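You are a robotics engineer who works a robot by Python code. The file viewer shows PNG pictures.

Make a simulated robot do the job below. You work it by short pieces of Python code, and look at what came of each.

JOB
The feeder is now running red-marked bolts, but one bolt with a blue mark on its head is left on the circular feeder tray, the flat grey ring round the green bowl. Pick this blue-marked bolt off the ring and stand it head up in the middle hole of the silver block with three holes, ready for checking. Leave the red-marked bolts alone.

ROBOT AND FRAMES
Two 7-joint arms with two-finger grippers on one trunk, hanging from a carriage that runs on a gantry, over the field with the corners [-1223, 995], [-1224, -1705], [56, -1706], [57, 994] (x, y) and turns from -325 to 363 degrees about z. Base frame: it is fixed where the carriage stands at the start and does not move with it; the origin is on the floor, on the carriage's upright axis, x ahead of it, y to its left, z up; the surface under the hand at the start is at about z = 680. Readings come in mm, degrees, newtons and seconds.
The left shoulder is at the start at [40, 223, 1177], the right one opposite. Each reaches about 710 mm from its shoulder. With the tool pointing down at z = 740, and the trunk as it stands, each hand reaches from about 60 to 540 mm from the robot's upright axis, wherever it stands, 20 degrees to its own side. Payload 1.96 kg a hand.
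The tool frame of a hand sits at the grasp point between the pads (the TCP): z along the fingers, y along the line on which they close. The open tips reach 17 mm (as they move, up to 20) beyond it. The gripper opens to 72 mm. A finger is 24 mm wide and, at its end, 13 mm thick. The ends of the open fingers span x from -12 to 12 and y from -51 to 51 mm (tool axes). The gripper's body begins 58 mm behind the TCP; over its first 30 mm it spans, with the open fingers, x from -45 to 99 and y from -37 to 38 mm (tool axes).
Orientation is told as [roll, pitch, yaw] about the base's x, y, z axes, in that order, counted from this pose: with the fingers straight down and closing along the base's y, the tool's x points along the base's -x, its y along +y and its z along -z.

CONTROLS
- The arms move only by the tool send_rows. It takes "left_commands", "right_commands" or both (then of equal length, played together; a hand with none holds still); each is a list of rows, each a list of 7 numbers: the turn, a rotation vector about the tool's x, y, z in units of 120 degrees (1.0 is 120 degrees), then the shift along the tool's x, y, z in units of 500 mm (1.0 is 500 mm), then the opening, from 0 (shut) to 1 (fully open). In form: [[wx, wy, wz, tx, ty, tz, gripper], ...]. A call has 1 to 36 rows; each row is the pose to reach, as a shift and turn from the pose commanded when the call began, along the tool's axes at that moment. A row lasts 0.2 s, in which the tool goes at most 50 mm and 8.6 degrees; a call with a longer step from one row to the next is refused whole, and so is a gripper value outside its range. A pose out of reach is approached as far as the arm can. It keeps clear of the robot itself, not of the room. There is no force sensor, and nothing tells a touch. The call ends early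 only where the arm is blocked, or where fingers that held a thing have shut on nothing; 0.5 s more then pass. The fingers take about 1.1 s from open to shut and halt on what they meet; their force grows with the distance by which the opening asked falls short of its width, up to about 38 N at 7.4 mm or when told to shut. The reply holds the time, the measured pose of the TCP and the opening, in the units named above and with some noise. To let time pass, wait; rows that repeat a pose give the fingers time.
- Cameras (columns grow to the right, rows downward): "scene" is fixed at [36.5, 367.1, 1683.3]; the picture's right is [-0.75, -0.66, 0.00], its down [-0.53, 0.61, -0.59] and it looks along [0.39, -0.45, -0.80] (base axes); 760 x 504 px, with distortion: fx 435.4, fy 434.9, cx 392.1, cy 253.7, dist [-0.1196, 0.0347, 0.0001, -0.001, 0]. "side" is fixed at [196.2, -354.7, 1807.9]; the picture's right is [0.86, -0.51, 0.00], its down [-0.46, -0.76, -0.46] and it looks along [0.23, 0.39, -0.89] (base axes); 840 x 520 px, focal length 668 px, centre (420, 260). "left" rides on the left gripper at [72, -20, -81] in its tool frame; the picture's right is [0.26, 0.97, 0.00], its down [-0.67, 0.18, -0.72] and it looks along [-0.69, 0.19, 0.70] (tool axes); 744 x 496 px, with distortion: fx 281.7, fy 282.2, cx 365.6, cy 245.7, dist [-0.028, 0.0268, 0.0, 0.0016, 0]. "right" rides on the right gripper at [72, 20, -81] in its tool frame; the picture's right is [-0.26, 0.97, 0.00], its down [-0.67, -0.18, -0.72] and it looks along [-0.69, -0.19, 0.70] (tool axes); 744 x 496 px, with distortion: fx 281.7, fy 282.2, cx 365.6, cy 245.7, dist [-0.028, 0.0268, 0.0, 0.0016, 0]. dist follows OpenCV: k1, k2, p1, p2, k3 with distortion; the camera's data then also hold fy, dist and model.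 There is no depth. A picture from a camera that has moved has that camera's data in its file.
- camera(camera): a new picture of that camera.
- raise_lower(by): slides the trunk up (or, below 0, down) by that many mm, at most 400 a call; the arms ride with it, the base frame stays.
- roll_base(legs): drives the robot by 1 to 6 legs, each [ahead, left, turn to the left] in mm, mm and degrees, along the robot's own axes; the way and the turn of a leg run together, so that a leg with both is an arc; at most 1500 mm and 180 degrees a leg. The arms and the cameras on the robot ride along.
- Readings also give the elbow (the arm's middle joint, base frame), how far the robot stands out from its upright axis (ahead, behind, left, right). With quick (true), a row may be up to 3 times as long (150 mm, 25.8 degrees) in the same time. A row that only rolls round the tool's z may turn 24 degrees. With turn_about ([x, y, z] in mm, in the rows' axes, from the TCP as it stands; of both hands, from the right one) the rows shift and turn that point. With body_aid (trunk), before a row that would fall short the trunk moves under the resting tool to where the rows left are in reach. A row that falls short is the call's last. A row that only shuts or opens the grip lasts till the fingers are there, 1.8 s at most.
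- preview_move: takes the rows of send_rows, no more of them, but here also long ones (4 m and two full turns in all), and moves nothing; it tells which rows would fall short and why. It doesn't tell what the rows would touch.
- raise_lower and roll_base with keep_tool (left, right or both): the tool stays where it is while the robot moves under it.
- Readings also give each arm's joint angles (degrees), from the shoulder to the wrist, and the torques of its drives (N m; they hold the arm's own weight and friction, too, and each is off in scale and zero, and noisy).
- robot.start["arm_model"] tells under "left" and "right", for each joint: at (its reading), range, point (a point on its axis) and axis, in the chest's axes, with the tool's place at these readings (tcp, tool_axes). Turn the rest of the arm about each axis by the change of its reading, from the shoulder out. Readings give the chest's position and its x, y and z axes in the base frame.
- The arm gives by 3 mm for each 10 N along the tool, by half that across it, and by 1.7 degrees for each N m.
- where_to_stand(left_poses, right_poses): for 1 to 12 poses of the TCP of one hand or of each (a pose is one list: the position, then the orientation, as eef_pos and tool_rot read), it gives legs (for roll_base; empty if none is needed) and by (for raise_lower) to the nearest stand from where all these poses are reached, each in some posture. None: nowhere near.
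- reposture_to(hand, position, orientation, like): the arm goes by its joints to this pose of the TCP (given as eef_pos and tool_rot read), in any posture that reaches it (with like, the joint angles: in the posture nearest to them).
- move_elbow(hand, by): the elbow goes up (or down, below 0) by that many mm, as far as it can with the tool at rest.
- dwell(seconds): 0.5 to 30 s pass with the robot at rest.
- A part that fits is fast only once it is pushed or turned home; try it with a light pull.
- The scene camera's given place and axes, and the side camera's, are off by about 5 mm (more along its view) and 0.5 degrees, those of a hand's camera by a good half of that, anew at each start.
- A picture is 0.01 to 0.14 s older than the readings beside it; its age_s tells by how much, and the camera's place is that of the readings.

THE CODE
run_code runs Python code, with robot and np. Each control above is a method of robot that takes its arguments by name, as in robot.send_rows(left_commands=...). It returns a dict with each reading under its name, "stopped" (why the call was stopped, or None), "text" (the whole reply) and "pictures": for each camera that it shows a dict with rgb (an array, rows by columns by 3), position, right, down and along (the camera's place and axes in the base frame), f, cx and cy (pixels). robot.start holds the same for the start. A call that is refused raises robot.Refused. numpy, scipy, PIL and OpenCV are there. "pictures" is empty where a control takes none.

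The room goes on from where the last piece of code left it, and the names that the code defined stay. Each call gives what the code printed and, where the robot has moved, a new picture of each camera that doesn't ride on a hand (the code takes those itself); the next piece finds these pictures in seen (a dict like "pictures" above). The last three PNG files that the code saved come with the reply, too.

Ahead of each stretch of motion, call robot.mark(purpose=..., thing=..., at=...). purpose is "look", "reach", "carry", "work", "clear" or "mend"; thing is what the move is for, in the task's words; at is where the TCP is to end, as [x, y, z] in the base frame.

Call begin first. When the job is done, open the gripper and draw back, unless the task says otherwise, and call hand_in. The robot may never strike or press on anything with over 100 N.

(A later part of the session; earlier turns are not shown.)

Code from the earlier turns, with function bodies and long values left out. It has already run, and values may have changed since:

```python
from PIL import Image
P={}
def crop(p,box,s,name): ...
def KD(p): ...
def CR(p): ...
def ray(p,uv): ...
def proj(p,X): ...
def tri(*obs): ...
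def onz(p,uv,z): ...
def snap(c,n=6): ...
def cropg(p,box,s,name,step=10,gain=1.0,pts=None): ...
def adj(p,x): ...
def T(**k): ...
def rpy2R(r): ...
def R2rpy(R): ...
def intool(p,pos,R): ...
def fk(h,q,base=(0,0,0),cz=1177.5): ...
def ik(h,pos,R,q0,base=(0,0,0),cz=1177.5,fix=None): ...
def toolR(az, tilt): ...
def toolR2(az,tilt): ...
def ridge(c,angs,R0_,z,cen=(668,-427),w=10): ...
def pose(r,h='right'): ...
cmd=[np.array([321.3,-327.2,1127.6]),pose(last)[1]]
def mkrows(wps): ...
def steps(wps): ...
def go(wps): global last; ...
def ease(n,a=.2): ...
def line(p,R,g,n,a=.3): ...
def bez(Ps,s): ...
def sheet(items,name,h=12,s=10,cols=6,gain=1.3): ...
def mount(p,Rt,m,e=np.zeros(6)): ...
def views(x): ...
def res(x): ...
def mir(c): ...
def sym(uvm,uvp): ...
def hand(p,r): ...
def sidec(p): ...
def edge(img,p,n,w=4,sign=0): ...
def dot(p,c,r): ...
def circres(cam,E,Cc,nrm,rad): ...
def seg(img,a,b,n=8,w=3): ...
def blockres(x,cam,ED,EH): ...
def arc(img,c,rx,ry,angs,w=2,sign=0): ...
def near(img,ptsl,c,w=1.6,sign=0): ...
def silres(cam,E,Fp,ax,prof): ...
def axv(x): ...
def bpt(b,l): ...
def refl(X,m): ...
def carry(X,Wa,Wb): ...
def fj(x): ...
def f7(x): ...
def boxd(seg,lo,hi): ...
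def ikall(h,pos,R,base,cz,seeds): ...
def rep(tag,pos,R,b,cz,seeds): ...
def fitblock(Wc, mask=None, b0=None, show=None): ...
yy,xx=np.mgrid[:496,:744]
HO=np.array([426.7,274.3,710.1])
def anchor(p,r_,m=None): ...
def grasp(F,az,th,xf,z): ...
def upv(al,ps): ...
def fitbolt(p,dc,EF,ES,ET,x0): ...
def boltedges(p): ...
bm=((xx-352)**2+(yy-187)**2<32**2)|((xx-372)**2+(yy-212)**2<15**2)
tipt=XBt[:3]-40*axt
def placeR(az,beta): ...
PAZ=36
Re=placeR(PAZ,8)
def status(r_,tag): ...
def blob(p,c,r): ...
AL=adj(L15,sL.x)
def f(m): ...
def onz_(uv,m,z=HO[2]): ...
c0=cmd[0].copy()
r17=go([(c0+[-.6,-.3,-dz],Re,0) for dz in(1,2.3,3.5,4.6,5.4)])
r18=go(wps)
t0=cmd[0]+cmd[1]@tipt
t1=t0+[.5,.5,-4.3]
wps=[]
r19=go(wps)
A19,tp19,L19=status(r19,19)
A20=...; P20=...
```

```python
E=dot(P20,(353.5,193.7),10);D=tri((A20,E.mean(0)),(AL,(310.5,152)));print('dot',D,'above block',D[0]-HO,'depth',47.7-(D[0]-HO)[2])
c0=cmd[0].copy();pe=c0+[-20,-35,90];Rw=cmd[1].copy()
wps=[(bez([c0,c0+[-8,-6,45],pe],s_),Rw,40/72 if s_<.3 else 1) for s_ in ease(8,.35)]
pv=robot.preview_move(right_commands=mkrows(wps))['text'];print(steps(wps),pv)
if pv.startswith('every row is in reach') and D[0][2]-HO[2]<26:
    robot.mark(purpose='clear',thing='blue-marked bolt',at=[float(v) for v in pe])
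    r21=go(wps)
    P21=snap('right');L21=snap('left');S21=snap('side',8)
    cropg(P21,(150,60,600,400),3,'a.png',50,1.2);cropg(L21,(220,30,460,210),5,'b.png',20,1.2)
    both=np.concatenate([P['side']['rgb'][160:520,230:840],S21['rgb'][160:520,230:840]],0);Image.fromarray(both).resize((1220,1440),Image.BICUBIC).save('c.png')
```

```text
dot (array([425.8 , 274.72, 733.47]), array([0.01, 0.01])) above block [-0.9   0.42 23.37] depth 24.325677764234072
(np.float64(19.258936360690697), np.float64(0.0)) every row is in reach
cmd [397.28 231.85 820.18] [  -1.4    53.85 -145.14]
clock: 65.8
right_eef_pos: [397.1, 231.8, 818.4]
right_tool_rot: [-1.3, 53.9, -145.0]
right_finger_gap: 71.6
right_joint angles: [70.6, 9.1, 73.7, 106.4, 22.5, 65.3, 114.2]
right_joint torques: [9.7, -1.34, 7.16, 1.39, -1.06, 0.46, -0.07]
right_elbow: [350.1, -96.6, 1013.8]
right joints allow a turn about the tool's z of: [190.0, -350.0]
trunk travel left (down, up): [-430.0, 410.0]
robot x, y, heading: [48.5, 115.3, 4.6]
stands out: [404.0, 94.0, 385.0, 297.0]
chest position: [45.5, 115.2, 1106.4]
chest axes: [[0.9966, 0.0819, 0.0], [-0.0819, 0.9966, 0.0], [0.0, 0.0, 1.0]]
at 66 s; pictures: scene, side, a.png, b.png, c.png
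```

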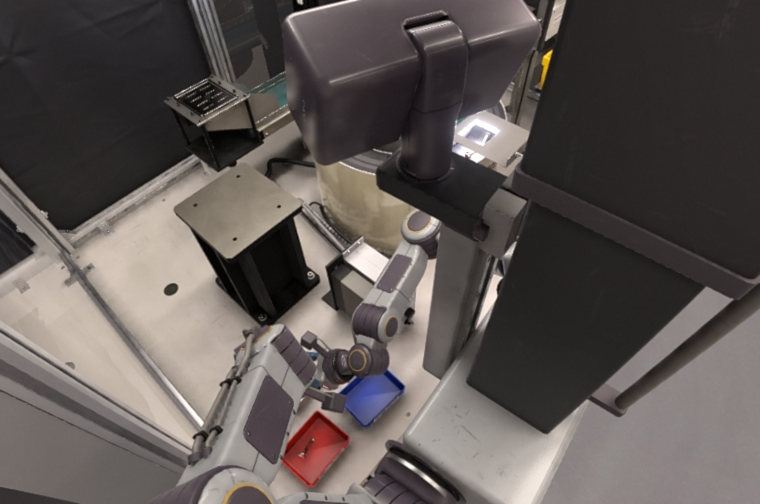

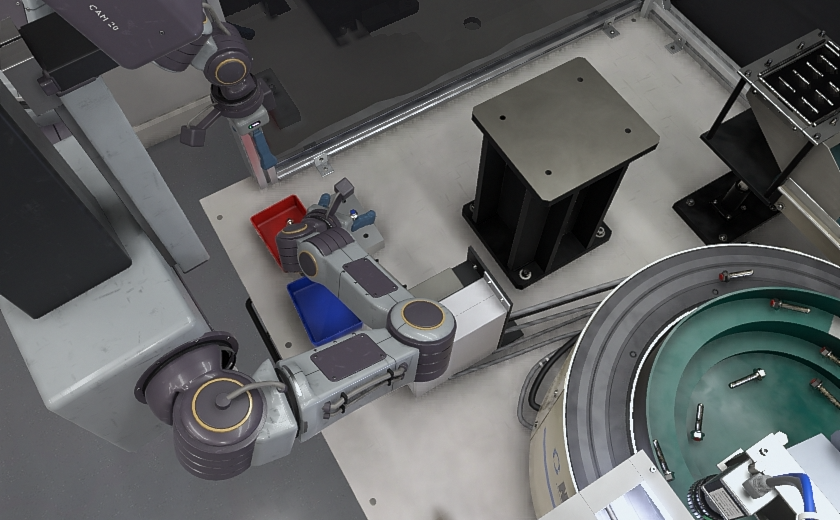

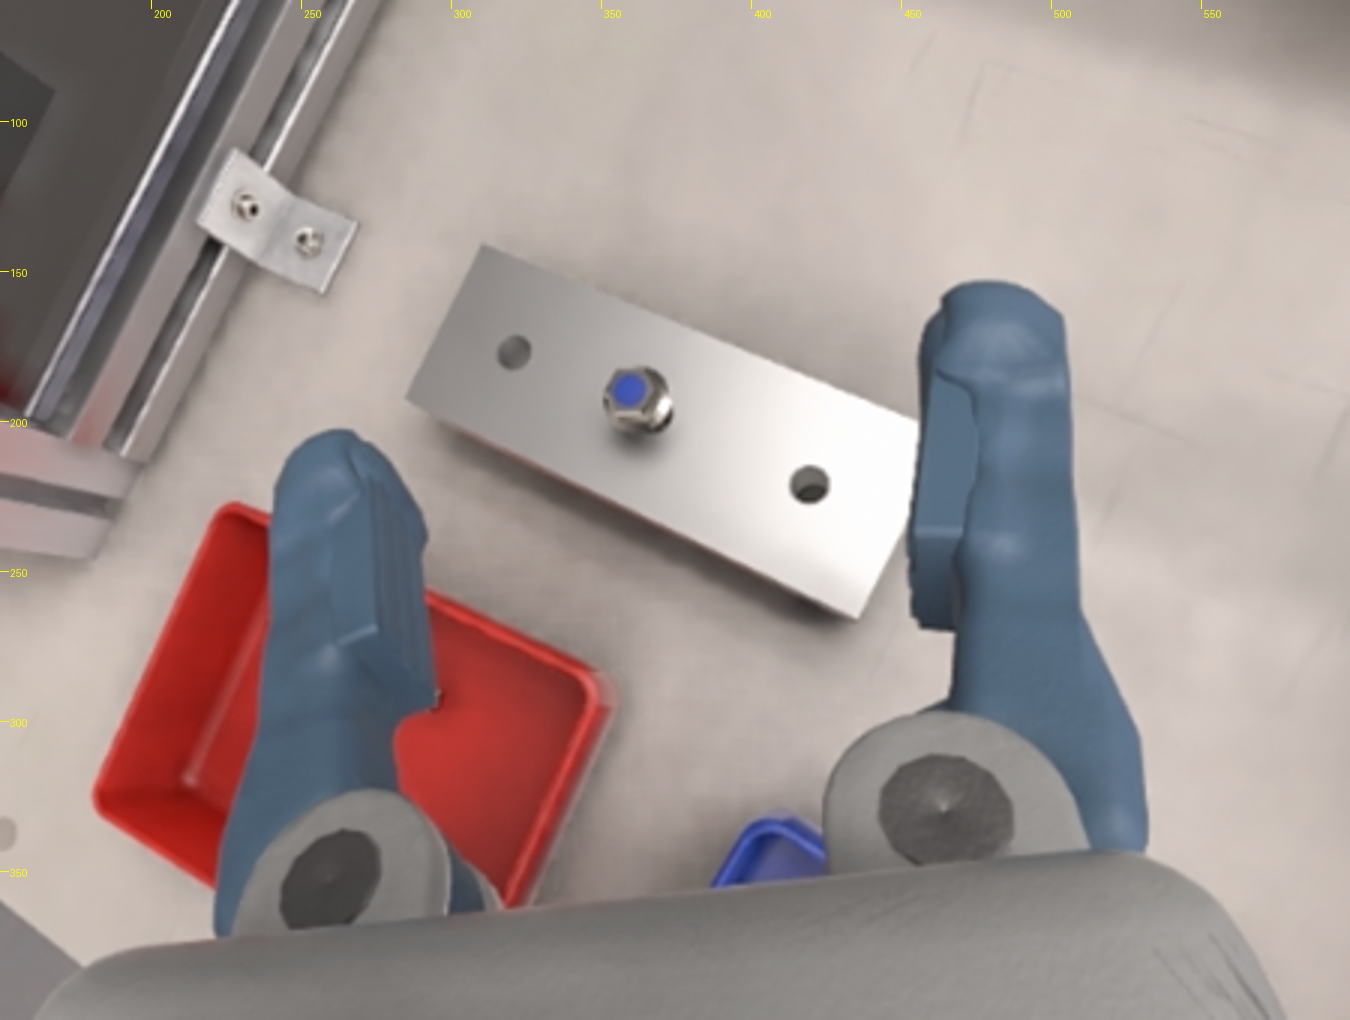

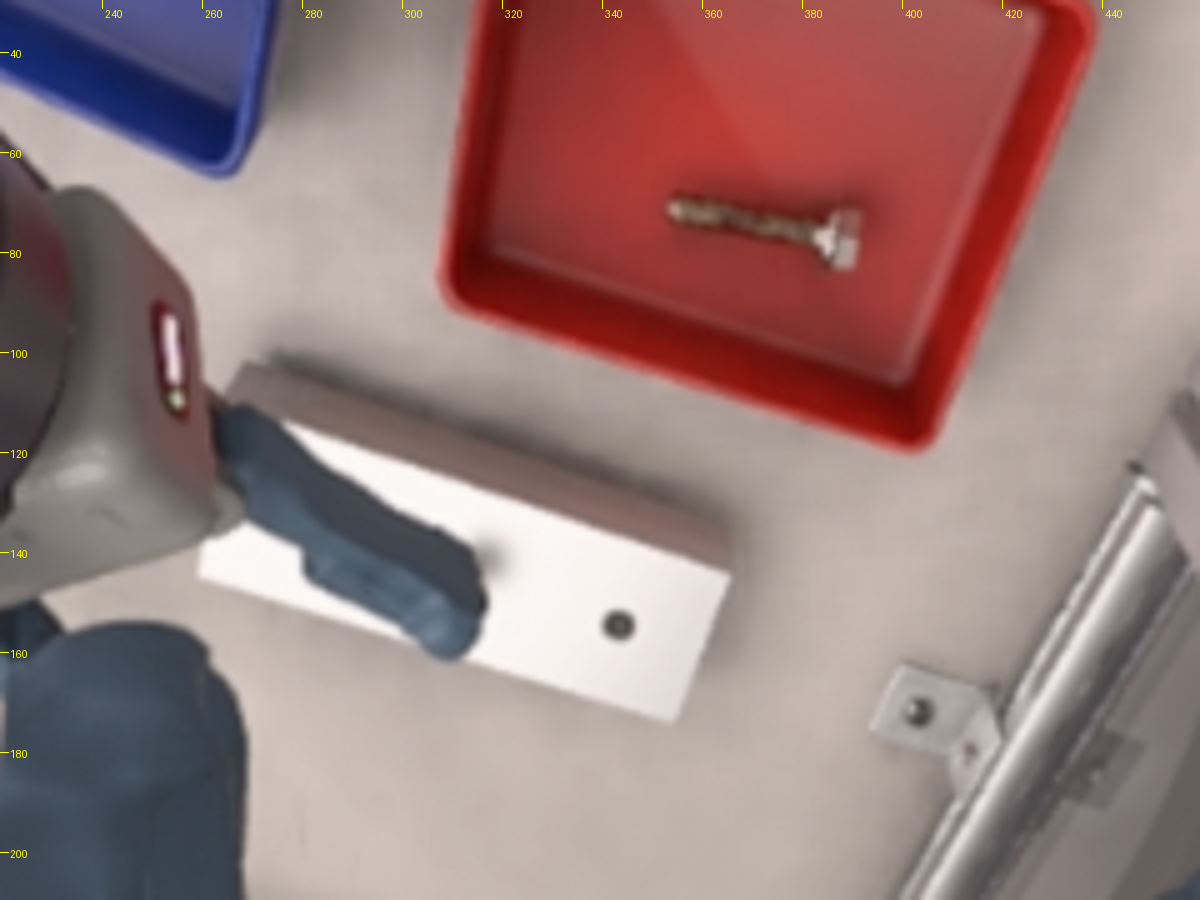

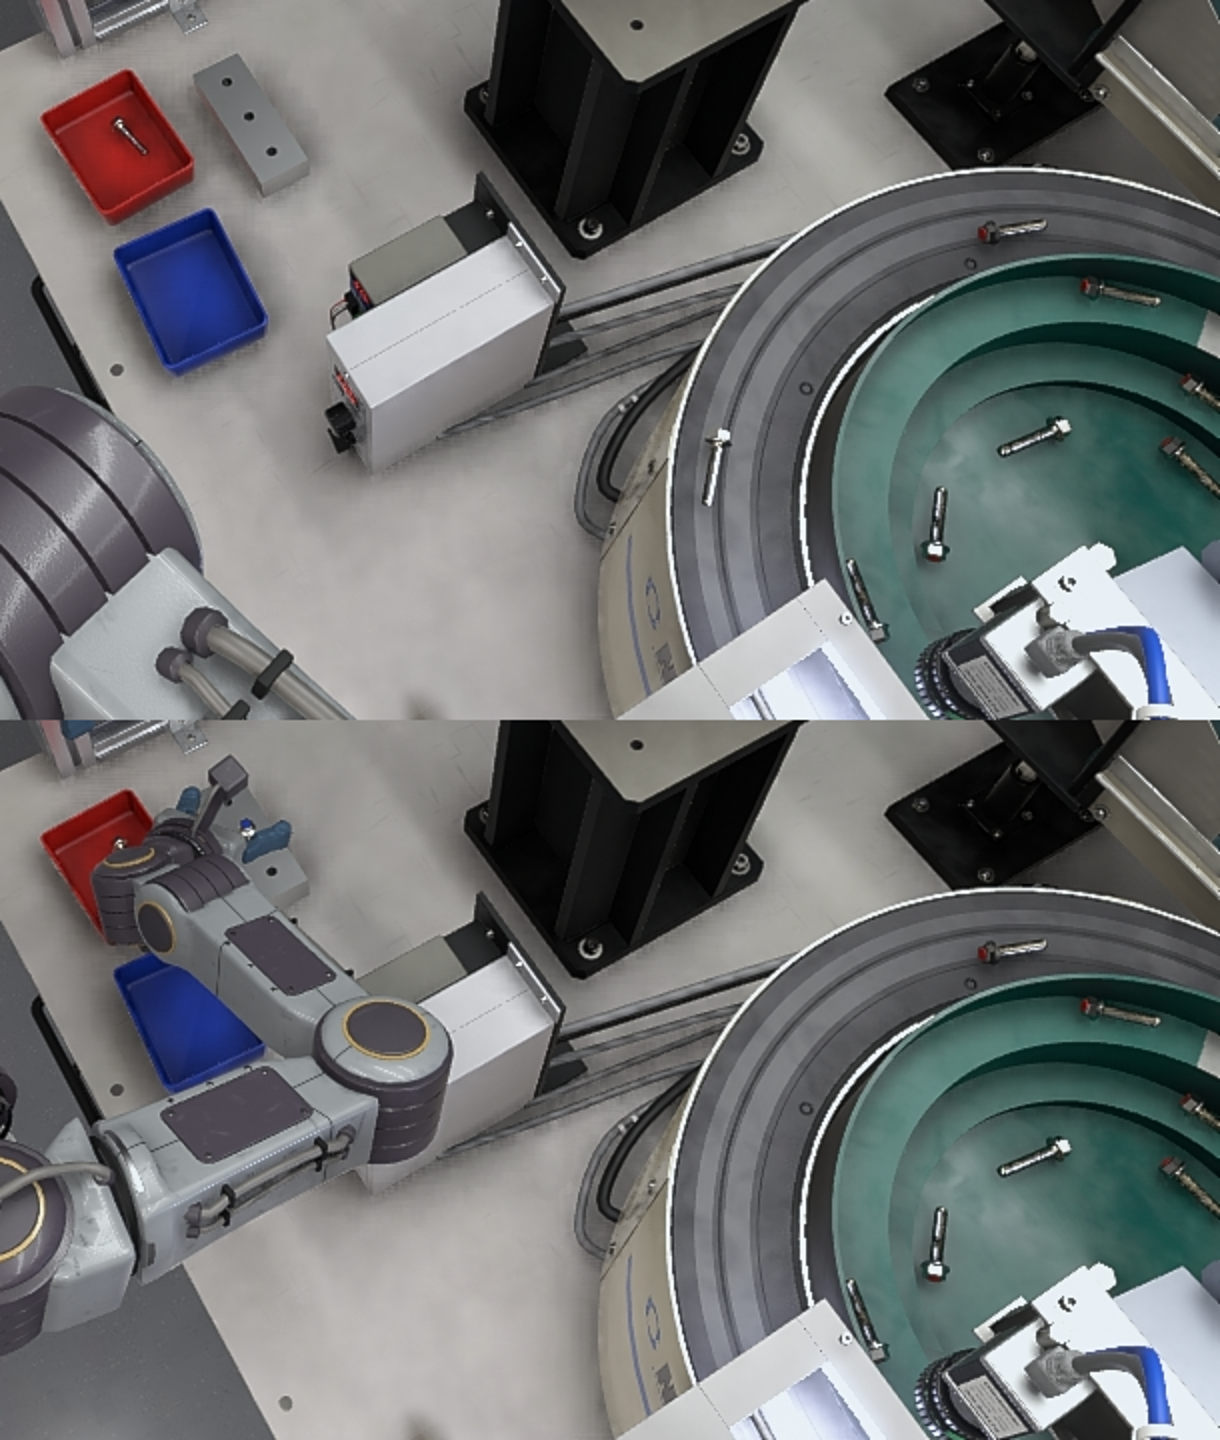

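```python
A21=anchor(P21,r21,(xx-362)**2+(yy-193)**2<18**2);h1=HO+[0,-45,0]
g=A21['rgb'].mean(2);c=proj(A21,h1)[0];e=proj(A21,h1-[0,0,25])[0];n=(e-c)/np.linalg.norm(e-c)
pe_=edge(g,c,n,3,-1)
dd=np.arange(10,31,.25);err=[abs(np.linalg.norm(onz(A21,pe_,HO[2]-d)[:2]-h1[:2])-5) for d in dd];print('hole depth',dd[np.argmin(err)])
print('head',tri((A21,dot(P21,(359,189.5),5.5).mean(0)),(AL,(310.5,152)))[0]-HO)
cropg(A21,(340,170,440,240),10,'a.png',10,1.3,[pe_])
```

```text
anchor [426.59 276.22 710.46  -0.04   4.91   0.24] 0.06 126
hole depth 23.5
head [-0.93  0.45 23.52]
at 66 s; pictures: a.png
```

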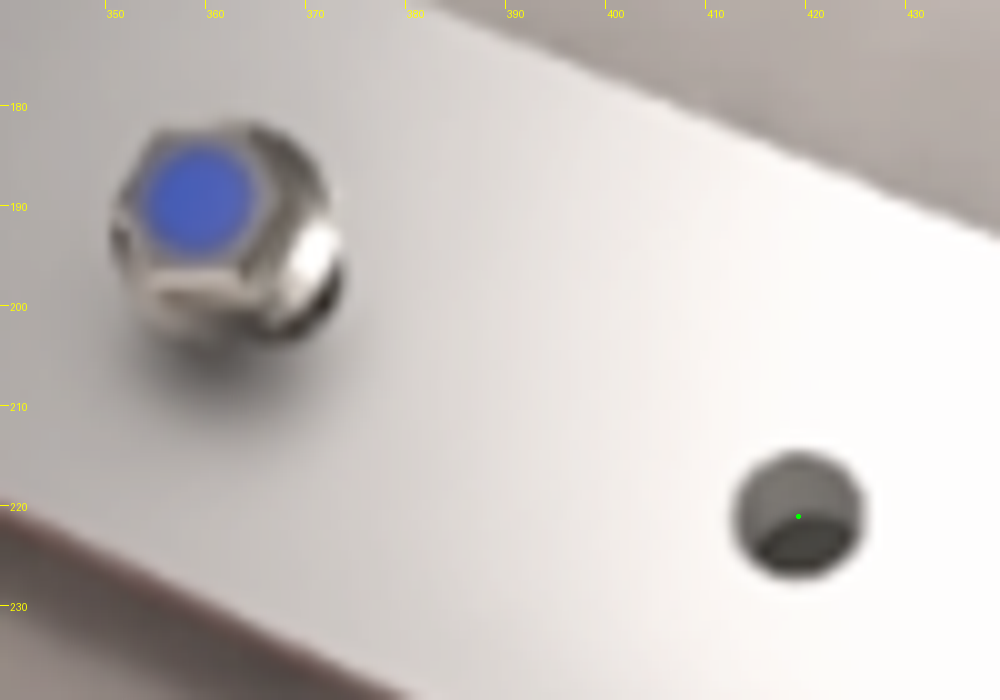

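Request:
hand_in()

```text
Handed in.
```

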